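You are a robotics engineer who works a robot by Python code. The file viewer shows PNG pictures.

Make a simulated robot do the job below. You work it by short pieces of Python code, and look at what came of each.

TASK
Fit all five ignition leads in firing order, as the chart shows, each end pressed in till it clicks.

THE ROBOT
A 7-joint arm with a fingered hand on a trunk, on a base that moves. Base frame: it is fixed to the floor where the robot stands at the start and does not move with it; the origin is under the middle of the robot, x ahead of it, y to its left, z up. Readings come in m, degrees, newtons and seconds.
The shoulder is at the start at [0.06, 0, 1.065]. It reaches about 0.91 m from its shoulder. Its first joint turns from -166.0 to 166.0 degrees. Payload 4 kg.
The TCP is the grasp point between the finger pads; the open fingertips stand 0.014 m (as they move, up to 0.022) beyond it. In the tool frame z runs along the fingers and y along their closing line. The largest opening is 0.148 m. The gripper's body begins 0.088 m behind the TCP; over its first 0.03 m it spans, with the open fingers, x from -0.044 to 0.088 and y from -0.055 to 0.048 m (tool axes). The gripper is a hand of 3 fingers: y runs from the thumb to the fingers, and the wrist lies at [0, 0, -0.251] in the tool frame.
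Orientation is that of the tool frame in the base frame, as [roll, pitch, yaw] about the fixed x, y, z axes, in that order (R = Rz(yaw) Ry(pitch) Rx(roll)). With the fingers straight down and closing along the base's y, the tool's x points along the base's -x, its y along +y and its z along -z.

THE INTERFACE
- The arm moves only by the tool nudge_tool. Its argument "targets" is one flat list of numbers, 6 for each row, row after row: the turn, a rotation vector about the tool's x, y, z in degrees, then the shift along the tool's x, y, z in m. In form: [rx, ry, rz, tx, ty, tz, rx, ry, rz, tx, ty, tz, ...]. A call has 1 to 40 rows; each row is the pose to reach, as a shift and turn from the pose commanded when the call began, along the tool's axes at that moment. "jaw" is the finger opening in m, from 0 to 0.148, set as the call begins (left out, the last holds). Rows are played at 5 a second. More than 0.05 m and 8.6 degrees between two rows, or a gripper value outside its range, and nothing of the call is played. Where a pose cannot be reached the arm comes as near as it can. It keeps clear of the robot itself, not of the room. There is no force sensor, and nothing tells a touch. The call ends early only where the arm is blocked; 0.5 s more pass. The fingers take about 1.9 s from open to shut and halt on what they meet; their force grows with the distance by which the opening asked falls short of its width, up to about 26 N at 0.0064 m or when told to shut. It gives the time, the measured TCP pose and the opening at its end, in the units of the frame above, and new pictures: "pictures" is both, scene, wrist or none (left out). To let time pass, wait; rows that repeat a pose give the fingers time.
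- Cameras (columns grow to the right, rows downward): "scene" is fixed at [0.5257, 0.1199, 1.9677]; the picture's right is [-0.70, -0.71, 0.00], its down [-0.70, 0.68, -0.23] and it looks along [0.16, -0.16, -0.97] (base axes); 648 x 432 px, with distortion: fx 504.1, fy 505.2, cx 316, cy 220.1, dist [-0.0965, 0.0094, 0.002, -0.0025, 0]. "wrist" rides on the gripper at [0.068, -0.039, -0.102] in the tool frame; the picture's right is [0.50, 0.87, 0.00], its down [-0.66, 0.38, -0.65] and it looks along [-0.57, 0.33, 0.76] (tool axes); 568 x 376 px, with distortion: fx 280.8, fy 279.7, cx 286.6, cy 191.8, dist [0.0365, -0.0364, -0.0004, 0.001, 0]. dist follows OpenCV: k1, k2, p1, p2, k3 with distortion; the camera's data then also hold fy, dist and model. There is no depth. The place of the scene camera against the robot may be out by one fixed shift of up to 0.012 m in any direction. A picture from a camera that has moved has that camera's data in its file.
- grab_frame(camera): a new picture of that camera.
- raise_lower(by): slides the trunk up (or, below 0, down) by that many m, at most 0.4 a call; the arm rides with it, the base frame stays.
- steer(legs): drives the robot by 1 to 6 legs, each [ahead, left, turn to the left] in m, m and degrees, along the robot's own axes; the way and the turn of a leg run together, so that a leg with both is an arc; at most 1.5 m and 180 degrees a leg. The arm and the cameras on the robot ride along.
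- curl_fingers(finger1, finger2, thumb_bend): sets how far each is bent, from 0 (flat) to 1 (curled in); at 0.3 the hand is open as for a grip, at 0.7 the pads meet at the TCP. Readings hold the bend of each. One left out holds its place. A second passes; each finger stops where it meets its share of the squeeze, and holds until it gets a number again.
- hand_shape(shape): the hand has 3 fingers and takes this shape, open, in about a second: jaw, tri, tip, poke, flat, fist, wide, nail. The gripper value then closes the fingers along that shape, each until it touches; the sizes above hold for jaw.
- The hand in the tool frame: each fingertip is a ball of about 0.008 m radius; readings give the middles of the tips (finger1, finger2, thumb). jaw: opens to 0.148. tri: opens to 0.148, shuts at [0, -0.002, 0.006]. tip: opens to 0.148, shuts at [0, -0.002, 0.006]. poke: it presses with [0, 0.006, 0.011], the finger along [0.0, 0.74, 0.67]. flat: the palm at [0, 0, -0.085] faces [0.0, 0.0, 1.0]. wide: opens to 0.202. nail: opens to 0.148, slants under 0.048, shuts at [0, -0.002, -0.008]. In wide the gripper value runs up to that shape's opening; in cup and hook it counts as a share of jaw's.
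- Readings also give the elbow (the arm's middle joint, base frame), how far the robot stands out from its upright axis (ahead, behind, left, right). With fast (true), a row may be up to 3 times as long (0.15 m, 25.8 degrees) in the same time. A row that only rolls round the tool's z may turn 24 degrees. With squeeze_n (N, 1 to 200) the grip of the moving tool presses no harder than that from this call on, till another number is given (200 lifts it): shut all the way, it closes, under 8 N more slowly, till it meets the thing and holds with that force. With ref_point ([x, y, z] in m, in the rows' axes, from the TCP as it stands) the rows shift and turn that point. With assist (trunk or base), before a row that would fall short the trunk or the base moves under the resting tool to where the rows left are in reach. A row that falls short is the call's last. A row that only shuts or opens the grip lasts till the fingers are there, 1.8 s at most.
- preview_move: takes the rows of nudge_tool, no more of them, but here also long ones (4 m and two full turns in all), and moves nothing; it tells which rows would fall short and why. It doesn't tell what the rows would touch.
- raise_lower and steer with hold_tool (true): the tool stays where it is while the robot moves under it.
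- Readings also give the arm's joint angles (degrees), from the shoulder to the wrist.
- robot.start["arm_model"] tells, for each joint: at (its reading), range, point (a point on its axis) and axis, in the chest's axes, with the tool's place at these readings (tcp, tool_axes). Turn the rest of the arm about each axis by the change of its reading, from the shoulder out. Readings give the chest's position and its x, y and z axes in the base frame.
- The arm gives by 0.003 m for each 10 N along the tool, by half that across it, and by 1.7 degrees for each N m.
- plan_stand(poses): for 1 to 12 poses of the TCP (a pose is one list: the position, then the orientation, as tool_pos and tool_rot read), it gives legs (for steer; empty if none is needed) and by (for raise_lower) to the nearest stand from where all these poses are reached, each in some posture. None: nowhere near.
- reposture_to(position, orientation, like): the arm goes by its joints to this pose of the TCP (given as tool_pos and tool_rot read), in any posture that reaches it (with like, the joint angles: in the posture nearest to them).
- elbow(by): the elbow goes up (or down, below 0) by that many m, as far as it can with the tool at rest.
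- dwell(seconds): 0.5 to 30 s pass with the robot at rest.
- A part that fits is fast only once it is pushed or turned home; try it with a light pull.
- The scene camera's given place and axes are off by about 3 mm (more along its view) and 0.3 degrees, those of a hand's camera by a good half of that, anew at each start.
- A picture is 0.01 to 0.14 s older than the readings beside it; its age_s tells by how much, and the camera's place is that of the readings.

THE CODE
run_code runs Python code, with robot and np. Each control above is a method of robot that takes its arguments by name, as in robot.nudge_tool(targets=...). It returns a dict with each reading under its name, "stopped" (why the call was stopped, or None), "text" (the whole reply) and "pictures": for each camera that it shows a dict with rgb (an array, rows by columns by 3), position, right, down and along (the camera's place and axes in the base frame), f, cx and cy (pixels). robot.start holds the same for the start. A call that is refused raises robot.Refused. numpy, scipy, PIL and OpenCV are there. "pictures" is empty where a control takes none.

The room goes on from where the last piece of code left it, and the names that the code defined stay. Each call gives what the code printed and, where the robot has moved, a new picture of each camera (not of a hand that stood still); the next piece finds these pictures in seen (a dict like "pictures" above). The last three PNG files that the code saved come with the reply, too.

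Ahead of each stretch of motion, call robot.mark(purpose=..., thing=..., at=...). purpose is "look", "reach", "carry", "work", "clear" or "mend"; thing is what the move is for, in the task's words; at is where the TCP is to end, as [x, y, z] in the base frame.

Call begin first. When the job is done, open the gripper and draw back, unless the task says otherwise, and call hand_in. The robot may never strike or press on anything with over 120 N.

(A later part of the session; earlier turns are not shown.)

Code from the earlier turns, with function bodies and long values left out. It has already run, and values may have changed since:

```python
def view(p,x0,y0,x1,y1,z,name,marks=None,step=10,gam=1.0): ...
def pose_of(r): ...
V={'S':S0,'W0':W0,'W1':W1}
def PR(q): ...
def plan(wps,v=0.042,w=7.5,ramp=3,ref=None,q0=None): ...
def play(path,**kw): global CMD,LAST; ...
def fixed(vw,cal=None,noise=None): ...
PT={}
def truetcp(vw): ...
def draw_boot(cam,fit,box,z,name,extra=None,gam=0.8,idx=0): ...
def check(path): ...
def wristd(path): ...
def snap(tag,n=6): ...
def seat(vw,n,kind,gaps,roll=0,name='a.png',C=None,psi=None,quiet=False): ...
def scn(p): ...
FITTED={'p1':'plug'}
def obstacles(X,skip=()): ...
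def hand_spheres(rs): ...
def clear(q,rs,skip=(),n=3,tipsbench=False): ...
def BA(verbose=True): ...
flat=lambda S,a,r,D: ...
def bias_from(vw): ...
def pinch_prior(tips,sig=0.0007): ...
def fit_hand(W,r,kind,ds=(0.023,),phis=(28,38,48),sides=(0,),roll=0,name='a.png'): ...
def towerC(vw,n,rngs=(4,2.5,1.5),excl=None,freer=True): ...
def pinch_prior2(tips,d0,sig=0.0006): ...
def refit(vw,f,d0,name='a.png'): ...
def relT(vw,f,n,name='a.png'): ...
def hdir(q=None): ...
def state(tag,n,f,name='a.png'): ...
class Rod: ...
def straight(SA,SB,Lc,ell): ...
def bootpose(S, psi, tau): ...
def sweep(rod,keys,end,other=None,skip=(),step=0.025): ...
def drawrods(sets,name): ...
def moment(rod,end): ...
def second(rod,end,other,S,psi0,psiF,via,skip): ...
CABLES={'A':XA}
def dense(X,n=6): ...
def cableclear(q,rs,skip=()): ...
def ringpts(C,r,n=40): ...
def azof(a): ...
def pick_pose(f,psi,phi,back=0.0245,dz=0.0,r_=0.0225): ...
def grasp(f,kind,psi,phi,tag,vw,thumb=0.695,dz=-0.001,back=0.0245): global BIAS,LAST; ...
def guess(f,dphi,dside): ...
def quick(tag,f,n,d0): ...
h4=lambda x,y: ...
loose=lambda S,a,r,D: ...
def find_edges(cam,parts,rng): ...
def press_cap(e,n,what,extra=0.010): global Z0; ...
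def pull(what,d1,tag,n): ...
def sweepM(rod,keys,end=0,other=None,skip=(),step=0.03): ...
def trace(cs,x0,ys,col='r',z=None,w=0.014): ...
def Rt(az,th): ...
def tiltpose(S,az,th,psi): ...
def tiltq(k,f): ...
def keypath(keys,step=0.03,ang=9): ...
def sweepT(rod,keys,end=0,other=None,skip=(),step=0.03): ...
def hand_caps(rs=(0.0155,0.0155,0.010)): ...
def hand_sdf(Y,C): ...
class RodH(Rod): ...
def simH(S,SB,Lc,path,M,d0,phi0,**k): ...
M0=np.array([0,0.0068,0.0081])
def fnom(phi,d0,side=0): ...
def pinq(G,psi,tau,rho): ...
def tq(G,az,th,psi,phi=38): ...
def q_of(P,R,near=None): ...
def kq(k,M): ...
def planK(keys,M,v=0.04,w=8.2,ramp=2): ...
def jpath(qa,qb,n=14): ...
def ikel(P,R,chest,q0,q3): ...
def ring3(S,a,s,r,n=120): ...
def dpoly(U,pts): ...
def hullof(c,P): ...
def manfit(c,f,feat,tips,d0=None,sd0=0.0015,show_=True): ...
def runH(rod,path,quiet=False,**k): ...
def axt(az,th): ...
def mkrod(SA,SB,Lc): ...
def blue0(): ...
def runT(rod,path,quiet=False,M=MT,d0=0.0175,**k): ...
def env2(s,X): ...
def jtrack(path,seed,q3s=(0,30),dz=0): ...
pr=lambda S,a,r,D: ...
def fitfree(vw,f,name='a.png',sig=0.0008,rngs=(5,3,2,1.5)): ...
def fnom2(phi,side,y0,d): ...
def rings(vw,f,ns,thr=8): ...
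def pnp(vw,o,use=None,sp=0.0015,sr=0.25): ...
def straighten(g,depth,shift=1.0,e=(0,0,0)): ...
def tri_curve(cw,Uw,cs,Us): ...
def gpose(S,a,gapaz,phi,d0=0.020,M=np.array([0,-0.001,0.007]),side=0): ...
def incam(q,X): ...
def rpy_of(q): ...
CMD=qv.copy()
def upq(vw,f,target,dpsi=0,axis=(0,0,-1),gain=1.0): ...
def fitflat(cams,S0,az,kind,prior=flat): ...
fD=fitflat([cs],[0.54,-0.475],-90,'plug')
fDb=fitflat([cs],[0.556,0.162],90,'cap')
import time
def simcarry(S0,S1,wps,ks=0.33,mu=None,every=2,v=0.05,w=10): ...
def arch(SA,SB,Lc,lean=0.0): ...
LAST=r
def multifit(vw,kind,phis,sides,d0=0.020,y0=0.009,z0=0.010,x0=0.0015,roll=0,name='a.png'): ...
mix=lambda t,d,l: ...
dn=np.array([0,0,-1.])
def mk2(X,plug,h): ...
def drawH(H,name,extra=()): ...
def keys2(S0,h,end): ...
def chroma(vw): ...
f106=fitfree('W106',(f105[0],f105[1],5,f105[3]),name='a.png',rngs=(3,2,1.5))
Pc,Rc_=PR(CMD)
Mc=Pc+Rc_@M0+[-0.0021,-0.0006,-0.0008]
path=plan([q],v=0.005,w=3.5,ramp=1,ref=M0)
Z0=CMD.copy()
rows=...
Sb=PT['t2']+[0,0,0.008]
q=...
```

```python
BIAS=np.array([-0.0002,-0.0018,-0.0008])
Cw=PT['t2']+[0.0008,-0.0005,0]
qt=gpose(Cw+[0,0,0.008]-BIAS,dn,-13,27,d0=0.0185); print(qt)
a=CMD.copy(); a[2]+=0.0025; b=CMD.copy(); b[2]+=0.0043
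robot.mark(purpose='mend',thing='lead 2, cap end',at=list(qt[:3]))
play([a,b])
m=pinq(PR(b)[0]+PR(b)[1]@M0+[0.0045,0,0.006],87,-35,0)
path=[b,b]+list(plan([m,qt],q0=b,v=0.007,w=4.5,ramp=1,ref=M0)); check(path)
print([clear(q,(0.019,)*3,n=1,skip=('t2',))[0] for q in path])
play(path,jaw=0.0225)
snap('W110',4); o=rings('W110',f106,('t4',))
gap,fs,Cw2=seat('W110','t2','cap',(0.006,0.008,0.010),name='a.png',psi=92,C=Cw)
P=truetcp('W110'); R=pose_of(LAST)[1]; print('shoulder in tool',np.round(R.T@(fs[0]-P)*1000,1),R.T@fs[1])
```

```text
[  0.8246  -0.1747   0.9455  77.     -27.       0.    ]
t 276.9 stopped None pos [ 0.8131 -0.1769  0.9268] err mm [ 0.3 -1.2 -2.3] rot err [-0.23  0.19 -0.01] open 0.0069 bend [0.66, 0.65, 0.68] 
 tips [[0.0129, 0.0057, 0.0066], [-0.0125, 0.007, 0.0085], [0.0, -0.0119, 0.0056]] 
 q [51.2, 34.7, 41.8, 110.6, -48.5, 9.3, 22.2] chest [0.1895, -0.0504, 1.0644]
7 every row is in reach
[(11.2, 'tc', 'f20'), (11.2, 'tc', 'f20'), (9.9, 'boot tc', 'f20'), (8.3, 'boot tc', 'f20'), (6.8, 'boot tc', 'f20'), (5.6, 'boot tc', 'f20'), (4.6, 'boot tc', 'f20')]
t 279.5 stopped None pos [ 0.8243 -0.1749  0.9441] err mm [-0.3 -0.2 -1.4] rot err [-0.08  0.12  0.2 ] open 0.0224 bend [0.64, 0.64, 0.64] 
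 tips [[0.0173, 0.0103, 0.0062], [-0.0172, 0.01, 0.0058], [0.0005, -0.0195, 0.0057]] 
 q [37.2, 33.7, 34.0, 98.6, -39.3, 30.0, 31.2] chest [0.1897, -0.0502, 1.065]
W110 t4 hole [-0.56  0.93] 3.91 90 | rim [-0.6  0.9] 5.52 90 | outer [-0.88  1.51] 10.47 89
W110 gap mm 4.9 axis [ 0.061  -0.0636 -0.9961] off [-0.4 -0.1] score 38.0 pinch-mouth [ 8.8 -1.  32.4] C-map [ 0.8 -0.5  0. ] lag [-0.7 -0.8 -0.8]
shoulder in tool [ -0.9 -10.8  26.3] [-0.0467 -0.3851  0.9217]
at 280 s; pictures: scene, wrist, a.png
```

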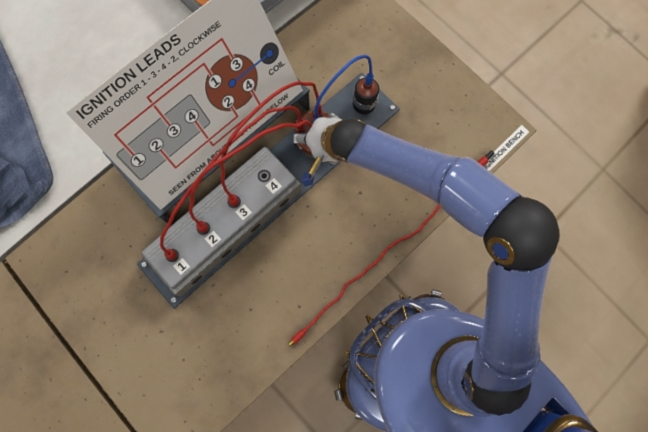

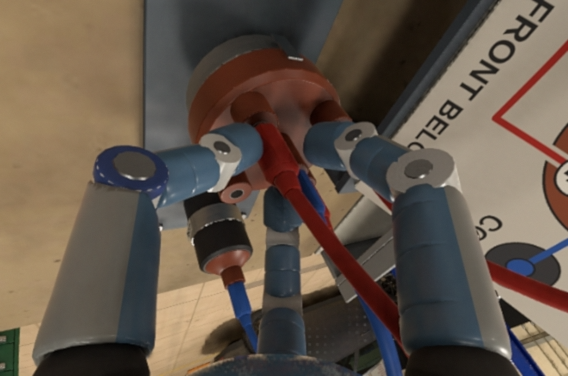

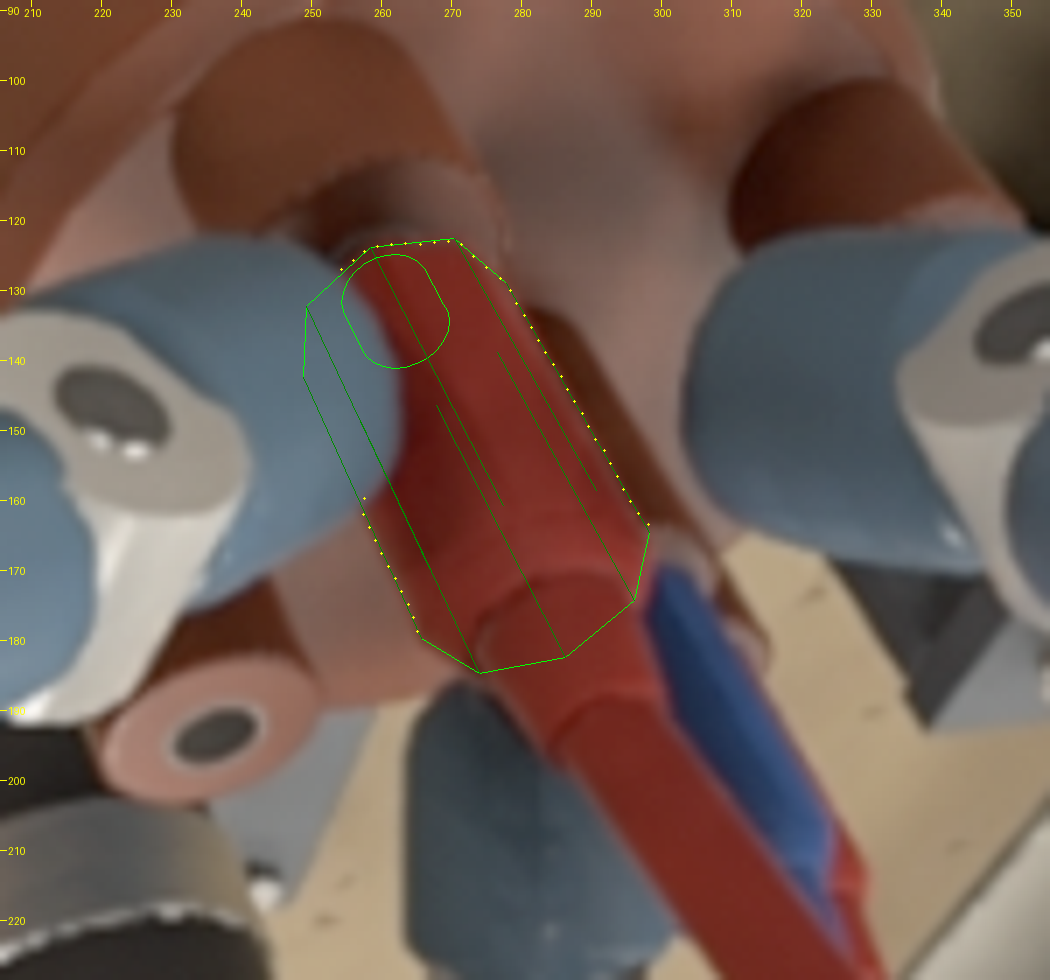

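```python
q=CMD.copy(); q[:3]+=-hdir()*0.0012+[0,0,-0.0018]
play([q,q],jaw=0.0)
Z0=CMD.copy(); Z0[:3]+=[0.0005,-0.0008,0.006]
rows=[Z0+np.r_[-hdir()*l+[0,0,-d],0,0,0] for d,l in((0.0065,0),(0.008,0),(0.012,0.0003),(0.016,0.0007),(0.020,0.0011),(0.0224,0.0014))]
robot.mark(purpose='work',thing='lead 2, cap end',at=list(Z0[:3]+[0,0,-0.0124]))
play(rows); state('W111','t2',None)
view(V['W111'],200,75,360,215,7,'b.png',gam=0.6)
```

```text
t 280.5 stopped None pos [ 0.8237 -0.1767  0.9434] err mm [ 0.2 -2.2 -0.3] rot err [-0.17  0.14  0.2 ] open 0.0141 bend [0.67, 0.67, 0.66] 
 tips [[0.0112, 0.0077, 0.0065], [-0.0132, 0.0073, 0.0054], [0.0001, -0.0139, 0.0047]] 
 q [37.1, 33.6, 33.8, 99.0, -39.5, 29.7, 31.3] chest [0.1894, -0.0502, 1.0649]
t 282.2 stopped None pos [ 0.8214 -0.1765  0.9336] err mm [-1.2 -1.5  6.3] rot err [-0.26 -0.25  0.2 ] open 0.0149 bend [0.67, 0.67, 0.66] 
 tips [[0.0112, 0.0084, 0.0051], [-0.0118, 0.0067, 0.0053], [0.0003, -0.0102, 0.0038]] 
 q [36.2, 34.0, 32.3, 99.9, -40.5, 27.6, 32.6] chest [0.1889, -0.0501, 1.0651]
lag [-0.3  0.1  7.4] pinch-mouth [ 5.3 -0.6 22. ]
at 282 s; pictures: scene, wrist, a.png, b.png
```

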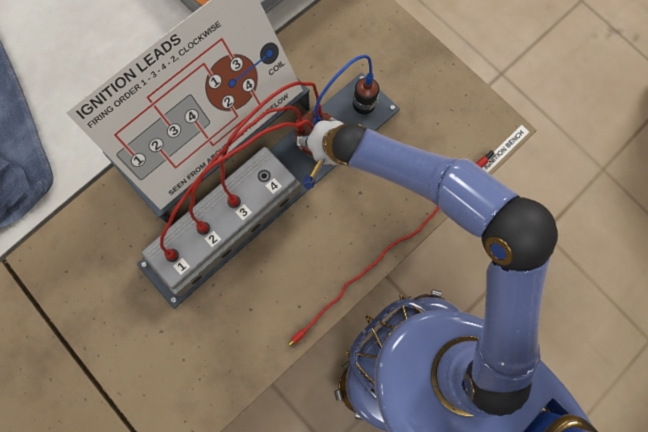

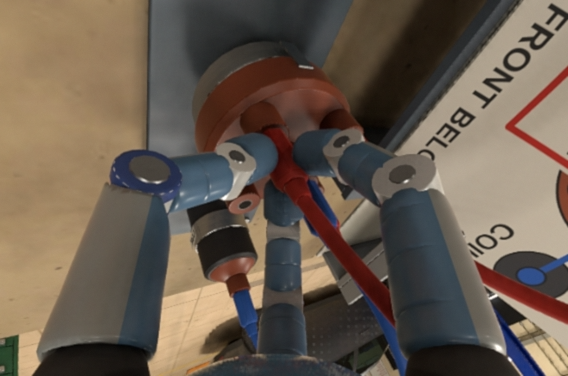

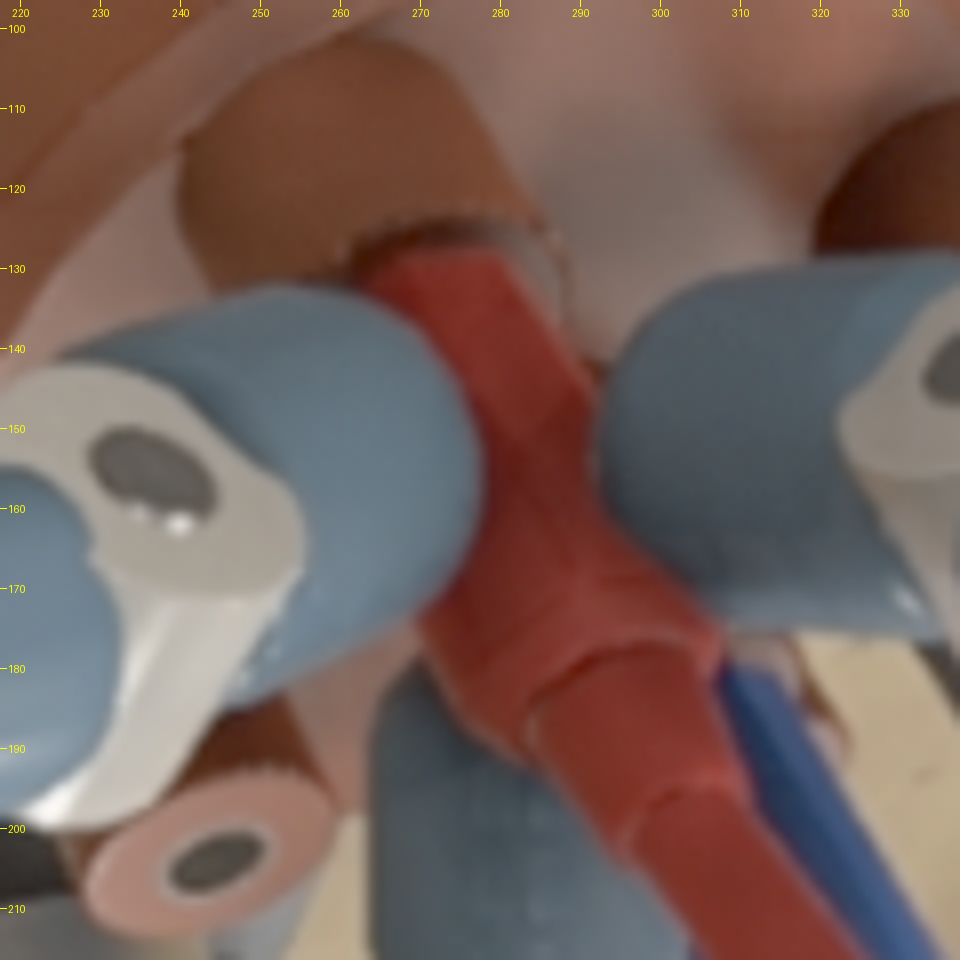

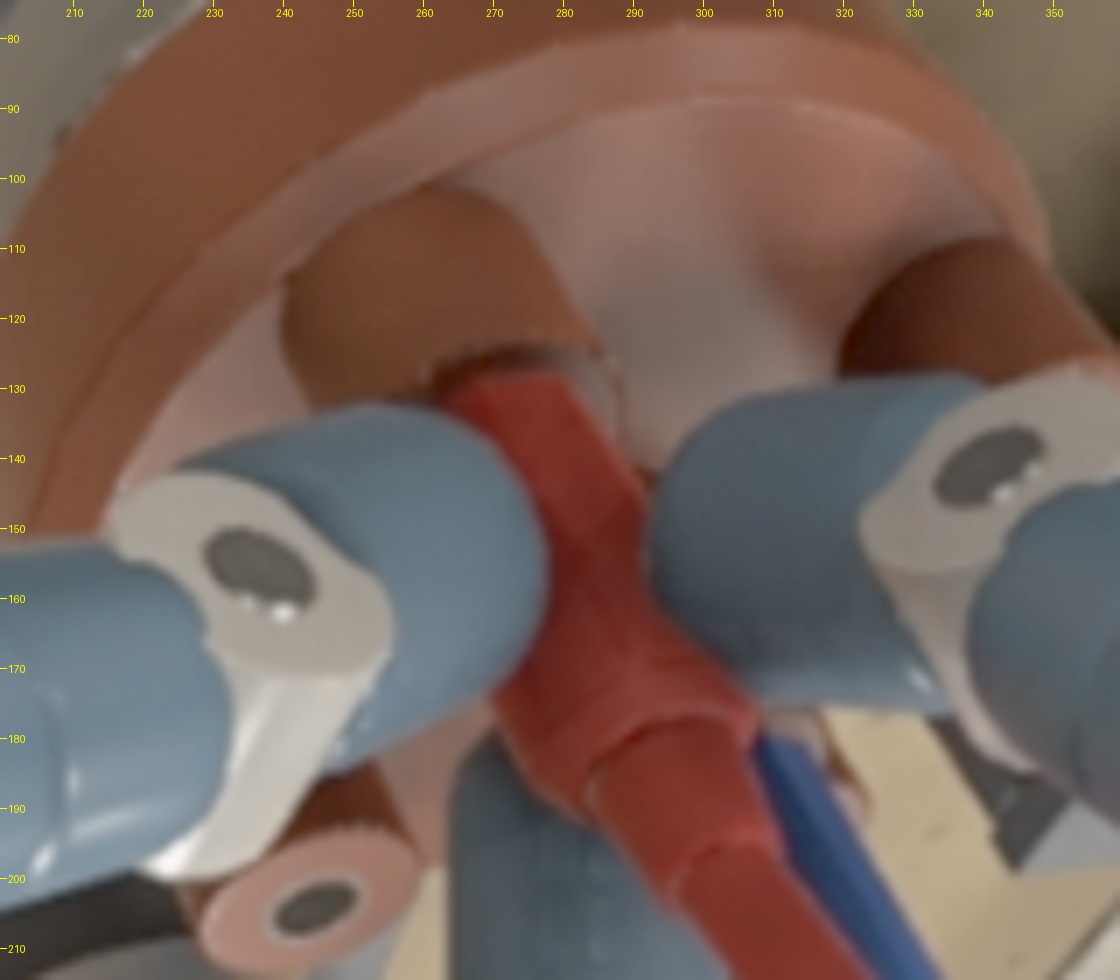

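```python
pull('lead 2, cap end',0.0108,'W112','t2')
view(V['W112'],200,75,360,215,7,'b.png',gam=0.6)
```

```text
t 283.2 stopped None pos [ 0.8225 -0.1759  0.9367] err mm [-1.5 -0.6 -2.2] rot err [-0.2   0.46  0.1 ] open 0.0143 bend [0.67, 0.68, 0.66] 
 tips [[0.0123, 0.0065, 0.0053], [-0.0124, 0.0054, 0.005], [0.0002, -0.013, 0.0049]] 
 q [36.6, 34.2, 33.0, 99.0, -39.5, 29.3, 31.4] chest [0.1901, -0.0504, 1.064]
lag [-2.4 -1.8 -2.9] pinch-mouth [ 3.1 -2.3 22.5]
at 283 s; pictures: scene, wrist, a.png, b.png
```

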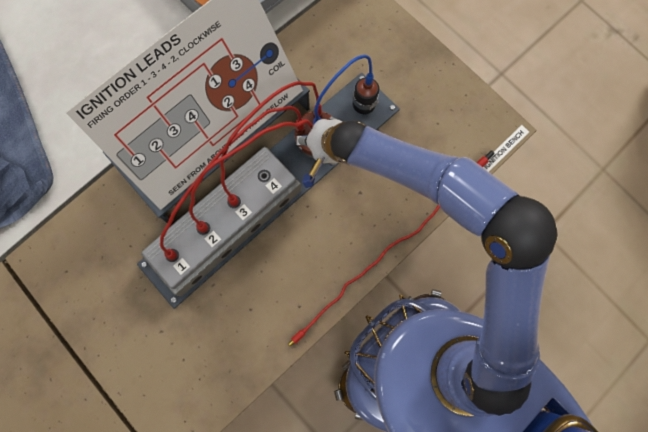

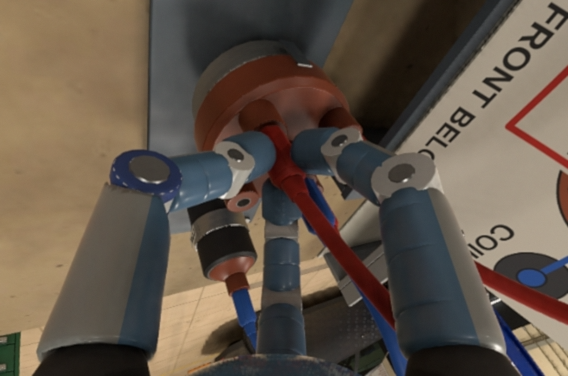

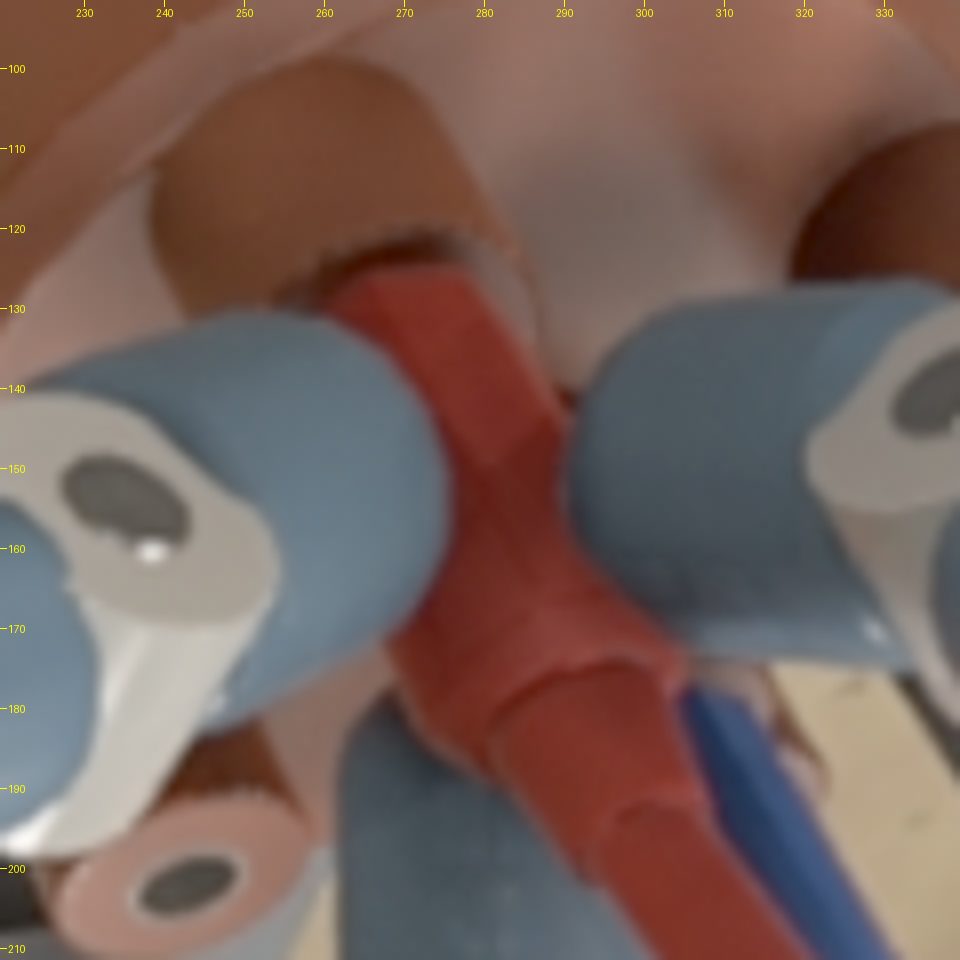

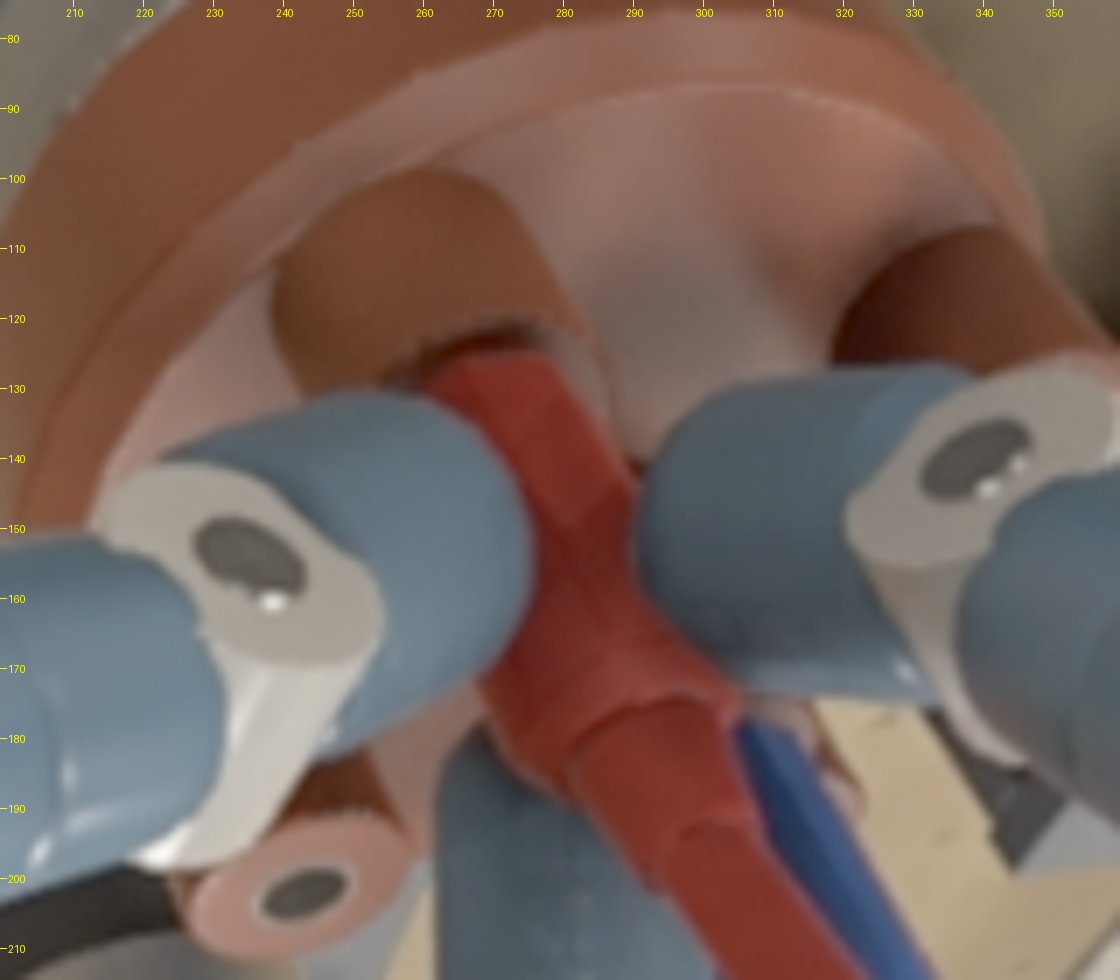

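```python
FITTED['t2']='cap'
CABLES['B']=arch(PT['p2'],PT['t2'],0.56)
def mind(X,keys=('A','B','C','blue')):
    return {k:int(round((np.linalg.norm(dense(X)[:,None]-dense(CABLES[k])[None],axis=2).min()-0.007)*1000)) for k in keys}
t0=time.time()
wD=[[0.56,-0.53,0.845,188,50,0],[0.625,-0.625,0.875,196,42,0],[0.645,-0.57,0.93,188,18,0],[0.645,-0.45,0.96,168,-3,0],[0.63,-0.30,0.98,130,-24,0],[0.645,-0.14,0.98,94,-31,0],[0.73,-0.05,0.978,78,-36,1],[0.846,-0.040,0.958,76,-45,8]]
rD,HD=simcarry(fD[0],fDb[0],wD,every=2,v=0.055,w=11); print(time.time()-t0)
print([mind(X) for X in HD[-6:]])
drawH(HD,'a.png')
```

```text
0 [ 0.55  -0.506  0.837] [185.  51.   0.] phi 43 side 0 tilt 94 az 95 | cable az 91 thumb 3 [0.543 0.144 0.806] []
2 [ 0.6   -0.598  0.861] [194.  46.   0.] phi 47 side 1 tilt 93 az 103 | cable az 95 thumb 6 [0.541 0.064 0.806] []
4 [ 0.64  -0.602  0.907] [193.  29.   0.] phi 54 side -0 tilt 83 az 103 | cable az 99 thumb 11 [0.541 0.03  0.806] []
6 [ 0.645 -0.536  0.942] [183.  10.   0.] phi 58 side -1 tilt 68 az 94 | cable az 100 thumb 13 [0.541 0.029 0.806] []
8 [ 0.645 -0.445  0.961] [167.  -4.   0.] phi 58 side 1 tilt 54 az 75 | cable az 104 thumb 13 [0.516 0.04  0.806] []
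10 [ 0.637 -0.373  0.974] [149. -16.   0.] phi 61 side 1 tilt 45 az 57 | cable az 109 thumb 15 [0.49  0.036 0.806] []
12 [ 0.63  -0.298  0.98 ] [130. -24.   0.] phi 63 side 0 tilt 39 az 39 | cable az 114 thumb 17 [0.479 0.027 0.806] []
14 [ 0.635 -0.208  0.98 ] [109. -28.   0.] phi 64 side -1 tilt 36 az 20 | cable az 125 thumb 17 [0.474 0.021 0.806] []
16 [ 0.658 -0.11   0.98 ] [ 88. -32.   0.] phi 64 side -1 tilt 32 az 1 | cable az 145 thumb 17 [0.473 0.018 0.806] []
18 [ 0.741 -0.048  0.977] [ 78. -37.   1.] phi 63 side 2 tilt 27 az -14 | cable az 167 thumb 17 [0.474 0.016 0.806] []
20 [ 0.846 -0.04   0.958] [ 76. -45.   8.] phi 60 side 8 tilt 15 az -17 | cable az 173 thumb 15 [0.513 0.001 0.806] []
28.437808752059937
[{'A': 107, 'B': 68, 'C': 144, 'blue': 107}, {'A': 107, 'B': 80, 'C': 127, 'blue': 120}, {'A': 91, 'B': 82, 'C': 122, 'blue': 119}, {'A': 69, 'B': 69, 'C': 111, 'blue': 95}, {'A': 40, 'B': 42, 'C': 92, 'blue': 64}, {'A': 15, 'B': 22, 'C': 66, 'blue': 39}]
at 283 s; pictures: a.png
```

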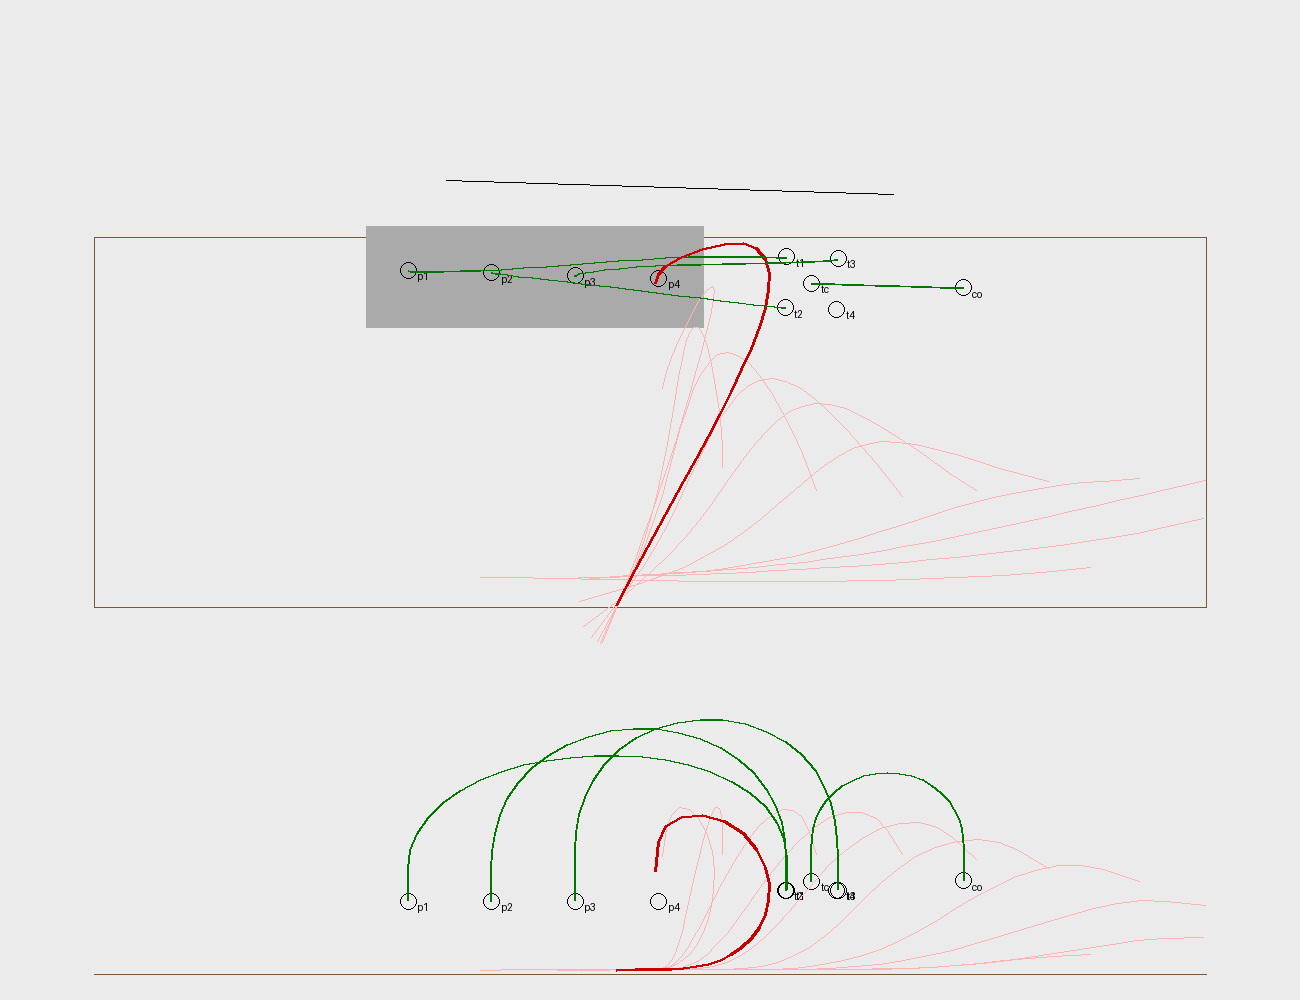

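```python
w1=[[0.55,-0.53,0.845,184,50,0],[0.59,-0.64,0.875,190,42,0],[0.60,-0.58,0.94,186,18,0],[0.59,-0.45,0.99,176,-3,0],[0.575,-0.30,1.01,150,-18,0],[0.585,-0.14,1.01,108,-24,0],[0.70,-0.04,0.99,80,-32,1],[0.846,-0.040,0.958,76,-45,8]]
print('v1'); r1,H1=simcarry(fD[0],fDb[0],w1,every=2,v=0.06,w=12)
w2=[[0.57,-0.52,0.845,190,50,0],[0.68,-0.62,0.88,205,40,0],[0.71,-0.56,0.94,202,15,0],[0.69,-0.43,0.98,192,-8,0],[0.65,-0.28,1.0,160,-22,0],[0.65,-0.13,1.0,112,-26,0],[0.73,-0.04,0.985,82,-33,1],[0.846,-0.040,0.958,76,-45,8]]
print('v2'); r2,H2=simcarry(fD[0],fDb[0],w2,every=2,v=0.06,w=12)
drawH(H1,'a.png'); drawH(H2,'b.png')
```

```text
v1
0 [ 0.546 -0.511  0.839] [183.  51.   0.] phi 43 side 0 tilt 94 az 93 | cable az 90 thumb 3 [0.547 0.144 0.806] []
2 [ 0.579 -0.619  0.863] [189.  45.   0.] phi 47 side 1 tilt 92 az 98 | cable az 93 thumb 6 [0.546 0.045 0.806] []
4 [ 0.599 -0.602  0.923] [188.  25.   0.] phi 54 side 0 tilt 79 az 98 | cable az 95 thumb 11 [0.545 0.025 0.806] []
6 [ 0.595 -0.508  0.974] [181.   5.   0.] phi 58 side -0 tilt 62 az 91 | cable az 95 thumb 13 [0.545 0.026 0.806] []
8 [ 0.584 -0.397  1.   ] [169.  -9.   0.] phi 57 side 4 tilt 48 az 74 | cable az 99 thumb 13 [0.512 0.038 0.806] []
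10 [ 0.575 -0.289  1.01 ] [148. -19.   0.] phi 60 side 4 tilt 42 az 52 | cable az 105 thumb 15 [0.488 0.028 0.806] []
12 [ 0.579 -0.2    1.01 ] [125. -22.   0.] phi 62 side 3 tilt 40 az 31 | cable az 113 thumb 16 [0.481 0.022 0.806] []
14 [ 0.594 -0.117  1.009] [102. -25.   0.] phi 64 side 2 tilt 39 az 10 | cable az 129 thumb 17 [0.479 0.019 0.806] []
16 [ 0.677 -0.045  0.994] [ 82. -30.   1.] phi 67 side 2 tilt 36 az -10 | cable az 163 thumb 19 [0.478 0.018 0.806] []
18 [ 0.79  -0.04   0.971] [ 77. -40.   5.] phi 66 side 7 tilt 26 az -19 | cable az 170 thumb 19 [0.48  0.016 0.806] []
19 [ 0.846 -0.04   0.958] [ 76. -45.   8.] phi 62 side 8 tilt 17 az -16 | cable az 173 thumb 16 [ 0.512 -0.001  0.806] []
v2
0 [ 0.562 -0.508  0.84 ] [188.  51.   0.] phi 43 side 2 tilt 94 az 96 | cable az 92 thumb 4 [0.542 0.144 0.806] []
2 [ 0.64  -0.594  0.864] [201.  45.   0.] phi 47 side 1 tilt 92 az 110 | cable az 99 thumb 6 [0.542 0.06  0.806] []
4 [ 0.703 -0.594  0.915] [204.  26.   0.] phi 54 side 0 tilt 80 az 113 | cable az 105 thumb 11 [0.543 0.023 0.806] []
6 [ 0.704 -0.506  0.961] [199.   3.   0.] phi 57 side -1 tilt 60 az 110 | cable az 107 thumb 12 [0.543 0.022 0.806] []
8 [ 0.68  -0.392  0.987] [186. -13.   0.] phi 52 side -5 tilt 39 az 103 | cable az 107 thumb 9 [0.547 0.035 0.806] []
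10 [ 0.651 -0.296  1.   ] [164. -21.   0.] phi 41 side -8 tilt 22 az 97 | cable az 105 thumb 2 [0.566 0.038 0.805] []
12 [ 0.65  -0.214  1.   ] [140. -24.   0.] phi 27 side -6 tilt 7 az 110 | cable az 109 thumb 0 [0.572 0.038 0.804] ['f12']
14 [ 0.65  -0.143  1.   ] [116. -25.   0.] phi 26 side -5 tilt 5 az 109 | cable az 116 thumb 0 [0.574 0.038 0.802] ['f12', 'f13']
16 [ 0.682 -0.067  0.994] [ 93. -29.   0.] phi 23 side -5 tilt 8 az 143 | cable az 139 thumb 0 [0.574 0.038 0.801] ['f12']
18 [ 0.788 -0.04   0.972] [ 77. -39.   4.] phi 28 side -8 tilt 16 az 119 | cable az 160 thumb 0 [0.573 0.038 0.803] ['f12']
19 [ 0.846 -0.04   0.958] [ 76. -45.   8.] phi 27 side -7 tilt 23 az 126 | cable az 163 thumb 0 [0.571 0.038 0.804] ['f12']
at 283 s; pictures: a.png, b.png
```

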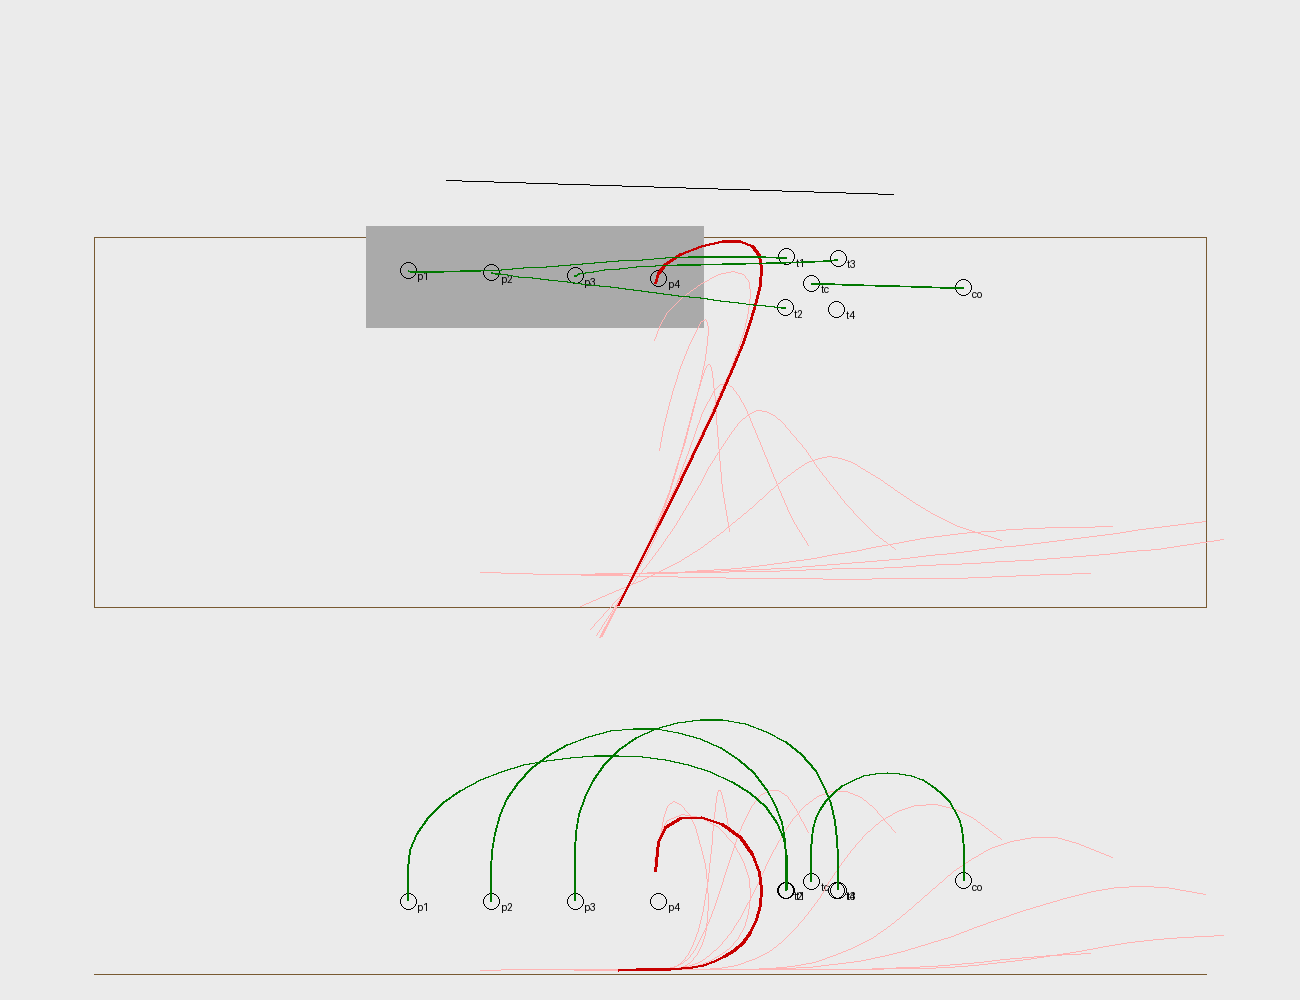

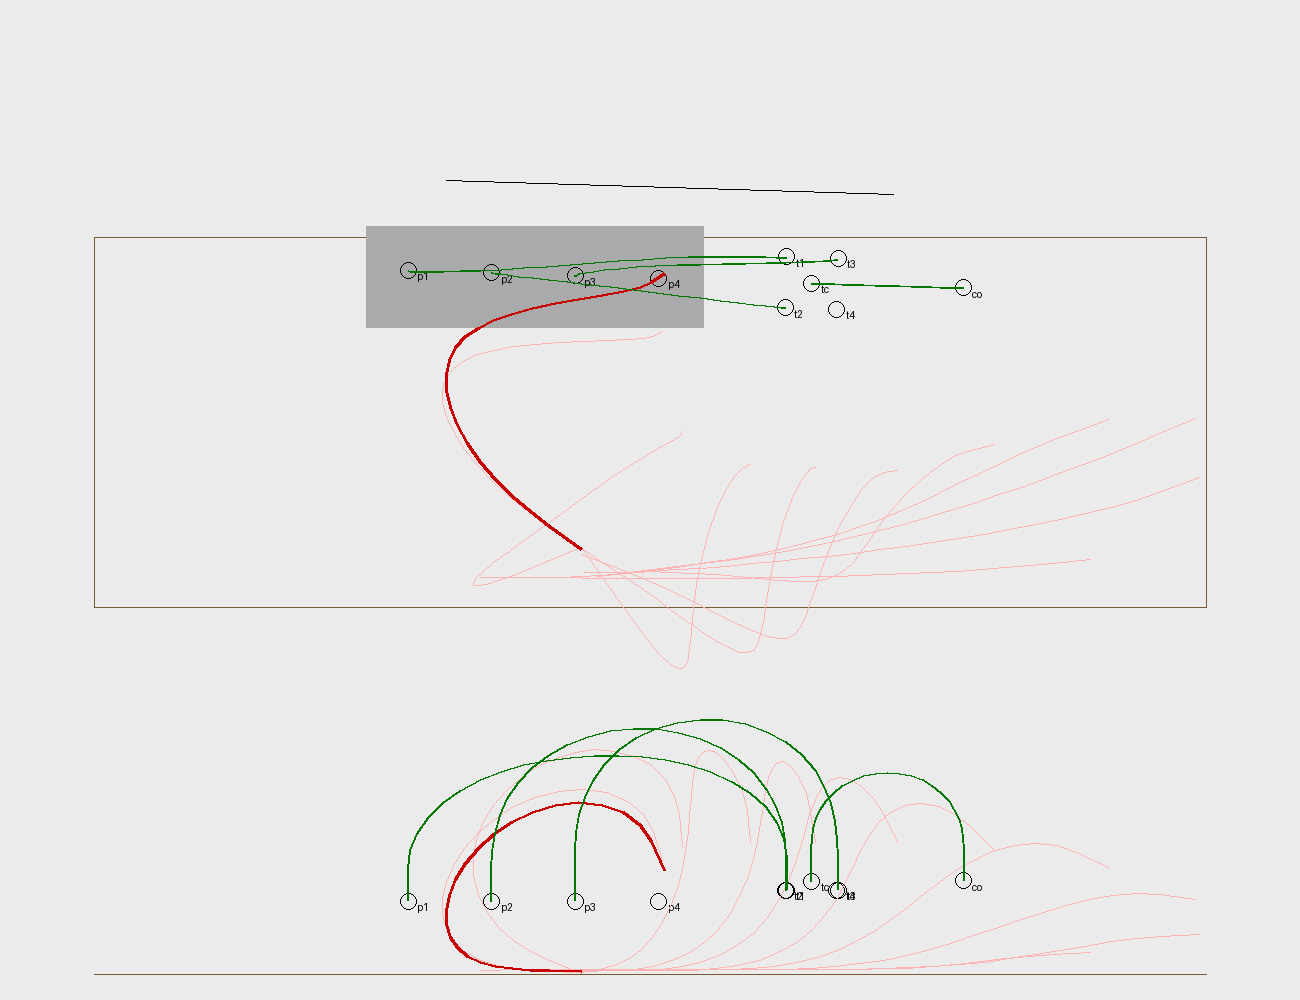

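```python
a=CMD.copy(); a[:3]+=[-0.001,0,-0.0015]
b=a.copy(); b[2]+=0.001
c_=b.copy(); c_[:3]+=-hdir()*0.006+[0,0,0.011]
d=c_.copy(); d[:3]+=-hdir()*0.034+[0,0,0.012]
p1_=[a,b]+list(plan([c_,d],v=0.018,ramp=2,q0=b))
qpre=pick_pose(fD,178.9,36,back=0.021); qpre[:3]+=[0,0.008,0.036]
p2_=plan([[0.72,-0.22,0.965,100,-10,0],[0.61,-0.36,0.925,148,28,0],qpre],v=0.045,w=8.2,ramp=2,q0=d)
print(min(clear(q,(0.021,)*3,n=1,skip=('boot t2','t2'))[0] for q in p1_+list(p2_)),min(cableclear(q,(0.021,)*3)[0] for q in p2_)); print(wristd(p2_)); check(p1_+list(p2_))
robot.mark(purpose='clear',thing='lead 2, cap end',at=list(d[:3]))
play(p1_,jaw=0.025)
snap('W113',5); view(V['W113'],200,30,380,190,6,'a.png',gam=0.6)
robot.mark(purpose='reach',thing='lead 4, plug end',at=[0.537,-0.453,0.822])
play(p2_,jaw=0.031)
snap('W114',8); c=fixed('W114'); fD2=fitflat([c],fD[0],-91,'plug'); draw_boot(c,fD2,(260,90,380,210),8,'b.png',gam=0.7)
```

```text
(5.1, 'boot tc', 'f20') (28.4, 'B', 'f10')
[0.452 0.462 0.473 0.485 0.497 0.506 0.512 0.514 0.51  0.502 0.488 0.47  0.446 0.42  0.392 0.366 0.354]
23 every row is in reach
t 285.0 stopped None pos [ 0.7844 -0.1667  0.9606] err mm [ 0.4 -0.4 -0.8] rot err [-0.19  0.04  0.2 ] open 0.0257 bend [0.64, 0.64, 0.63] 
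 tips [[0.0169, 0.0101, 0.0061], [-0.017, 0.0102, 0.0053], [0.0002, -0.0198, 0.0063]] 
 q [40.7, 26.1, 35.7, 107.4, -35.9, 27.5, 30.0] chest [0.1902, -0.0506, 1.0643]
t 289.0 stopped None pos [ 0.5381 -0.4454  0.8599] err mm [ 0.7 -0.4  0.8] rot err [-0.3   0.11 -0.1 ] open 0.0325 bend [0.62, 0.62, 0.61] 
 tips [[0.0201, 0.0119, 0.0057], [-0.0198, 0.0119, 0.0055], [0.0004, -0.0246, 0.0065]] 
 q [58.0, 41.3, 27.9, 128.1, -114.1, 63.0, -24.9] chest [0.1901, -0.0506, 1.0639]
plug score 63 [ 0.5374 -0.4747  0.8106] az -92.2 slope 0.5 roll 0
at 289 s; pictures: scene, wrist, a.png, b.png
```

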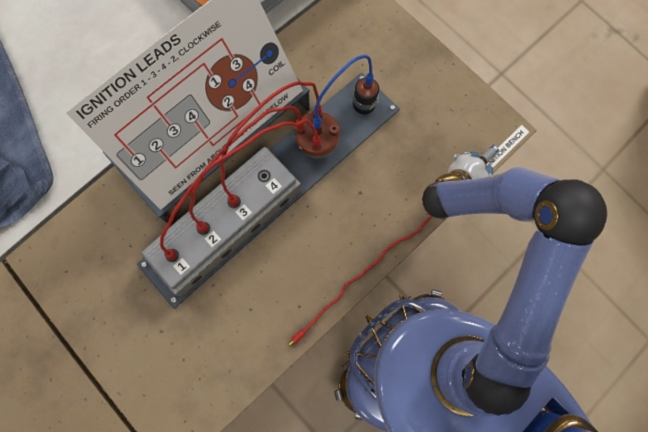

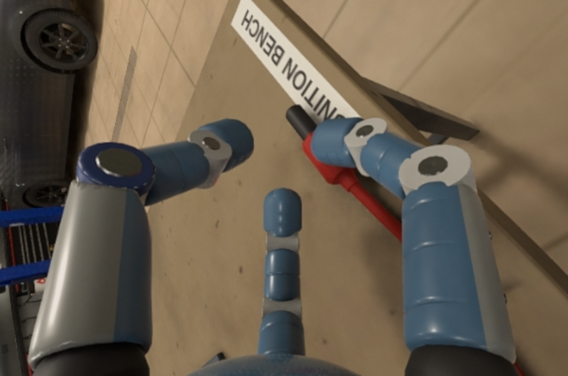

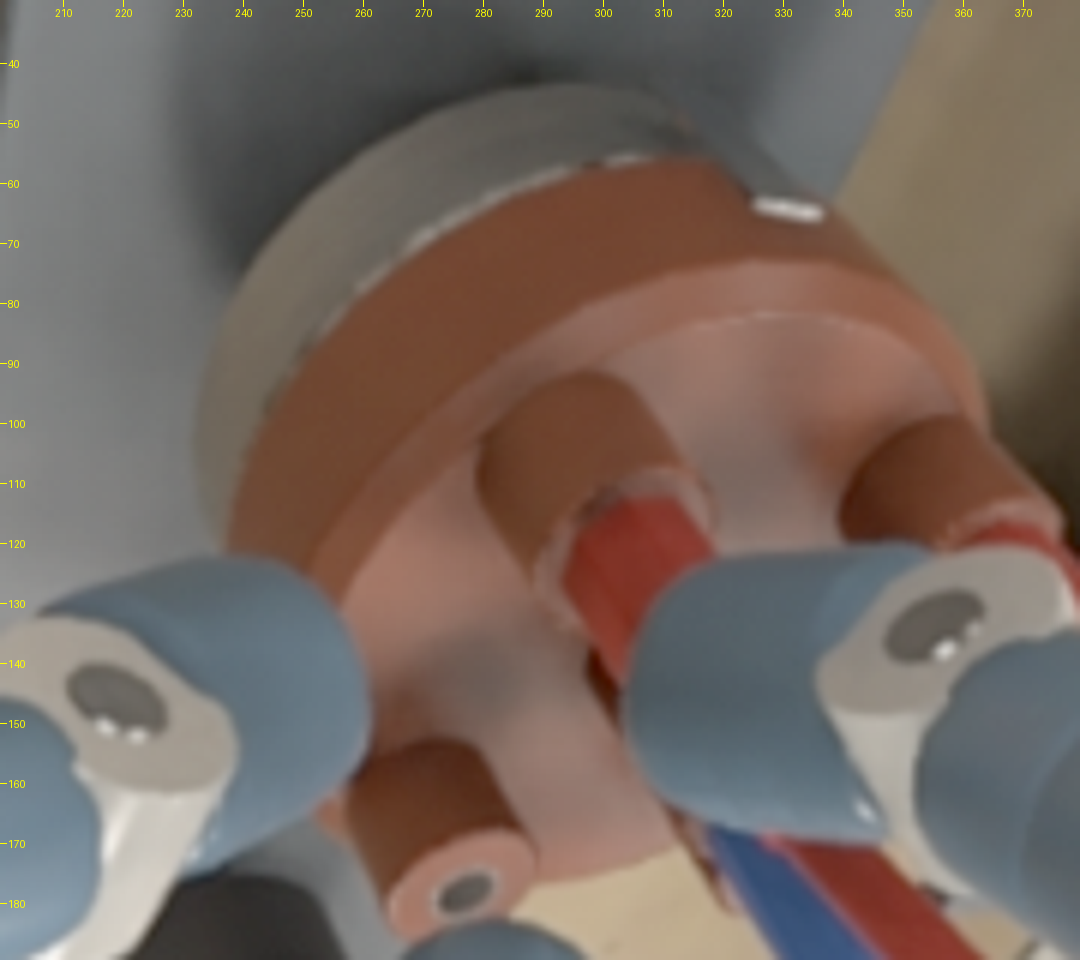

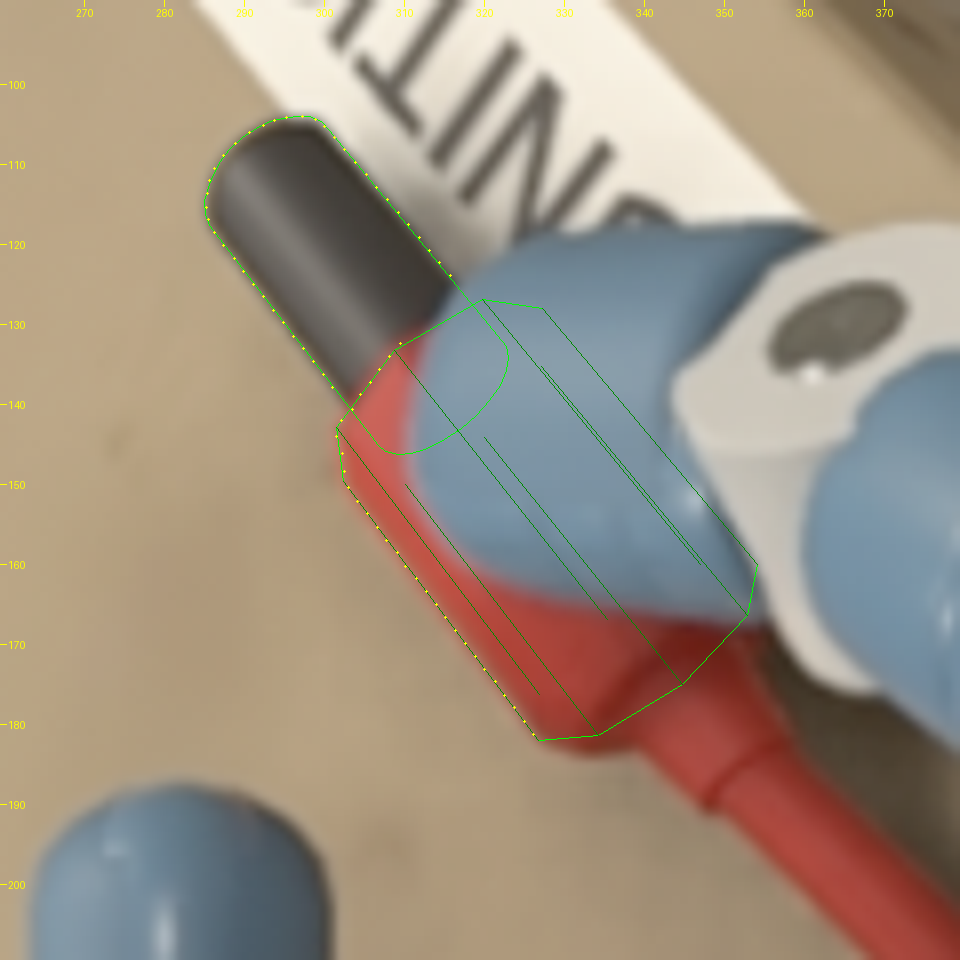

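```python
BIAS=bias_from('W114'); psiD=np.degrees(np.arctan2(fD2[1][1],fD2[1][0]))-90+360
g=pick_pose(fD2,psiD,36,back=0.0215,dz=-0.0023); print(BIAS,g)
wD=[[0.555,-0.525,0.842,186,51,0],[0.615,-0.625,0.872,193,43,0],[0.635,-0.575,0.925,186,21,0],[0.635,-0.45,0.96,166,1,0],[0.625,-0.30,0.98,128,-17,0]]
wD2=[[0.645,-0.14,0.982,94,-25,0],[0.73,-0.05,0.98,78,-34,1],[0.846,-0.040,0.960,76,-46,8]]
c1=plan(wD,q0=g,v=0.047,w=8.3,ramp=2); c2=plan(wD2,q0=wD[-1],v=0.045,w=8,ramp=2); print(len(c1),len(c2),wristd(list(c1)+list(c2)))
print(min(clear(q,(0.018,)*3,n=1)[0] for q in list(c1[1:])+list(c2)),min(cableclear(q,(0.018,0.018,0.008))[0] for q in list(c1)+list(c2)))
pv=check([g]+list(c1)+list(c2))
if 'every row' in pv['text']:
    robot.mark(purpose='reach',thing='lead 4, plug end',at=list(g[:3]))
    f115=grasp(fD2,'plug',psiD,36,'W115','W114',thumb=0.69,dz=-0.0026,back=0.0215)
    f115=fitfree('W115',f115,name='a.png')
```

```text
[ 0.0003 -0.0005  0.0024] [  0.538   -0.4545   0.8176 177.7535  54.       0.    ]
17 11 [0.377 0.4   0.436 0.479 0.527 0.551 0.571 0.586 0.589 0.584 0.575 0.563 0.546 0.526 0.501 0.474 0.46  0.445 0.414 0.385 0.358 0.337 0.333 0.347
 0.371 0.397 0.425 0.439]
(32.7, 'bench', 'f12') (17.1, 'C', 'f11')
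29 every row is in reach
t 290.3 stopped None pos [ 0.5381 -0.4553  0.8187] err mm [ 0.1 -0.8  1.4] rot err [-0.29  0.31  0.15] open 0.0293 bend [0.63, 0.63, 0.62] 
 tips [[0.0183, 0.0094, 0.0046], [-0.0189, 0.0084, 0.0053], [0.0, -0.0233, 0.0057]] 
 q [57.4, 49.0, 26.1, 124.5, -118.0, 65.6, -21.6] chest [0.19, -0.0502, 1.064]
t 291.6 stopped None pos [ 0.5378 -0.4559  0.8192] err mm [-0.2 -1.4  1.9] rot err [-0.29  0.21  0.05] open 0.0106 bend [0.64, 0.64, 0.68] 
 tips [[0.0159, 0.0084, 0.0085], [-0.016, 0.008, 0.0081], [0.0002, -0.0121, 0.0056]] 
 q [57.4, 48.9, 26.1, 124.5, -118.1, 65.6, -21.6] chest [0.1899, -0.0503, 1.0638]
score 60.4 shoulder [ 0.0003 -0.0042  0.023 ] axis [-0.0049 -0.5808  0.8141] phi 35.5 side -0.3 roll 0.6 pinch->shoulder 19.2 off [ 0.4 -1.2 -0.9] sd [0.39 0.15 0.82 0.15 0.22]
score 63 phi 35.3 side -0.6 roll 1 d0 18.5 offset -2.2 contacts behind shoulder [18.7 18.4  9. ] radial [15.2 17.1 15.9] S [ 0.0008 -0.0043  0.0222] sd [0.42 0.17 0.89 0.15 0.22]
at 292 s; pictures: scene, wrist, a.png
```

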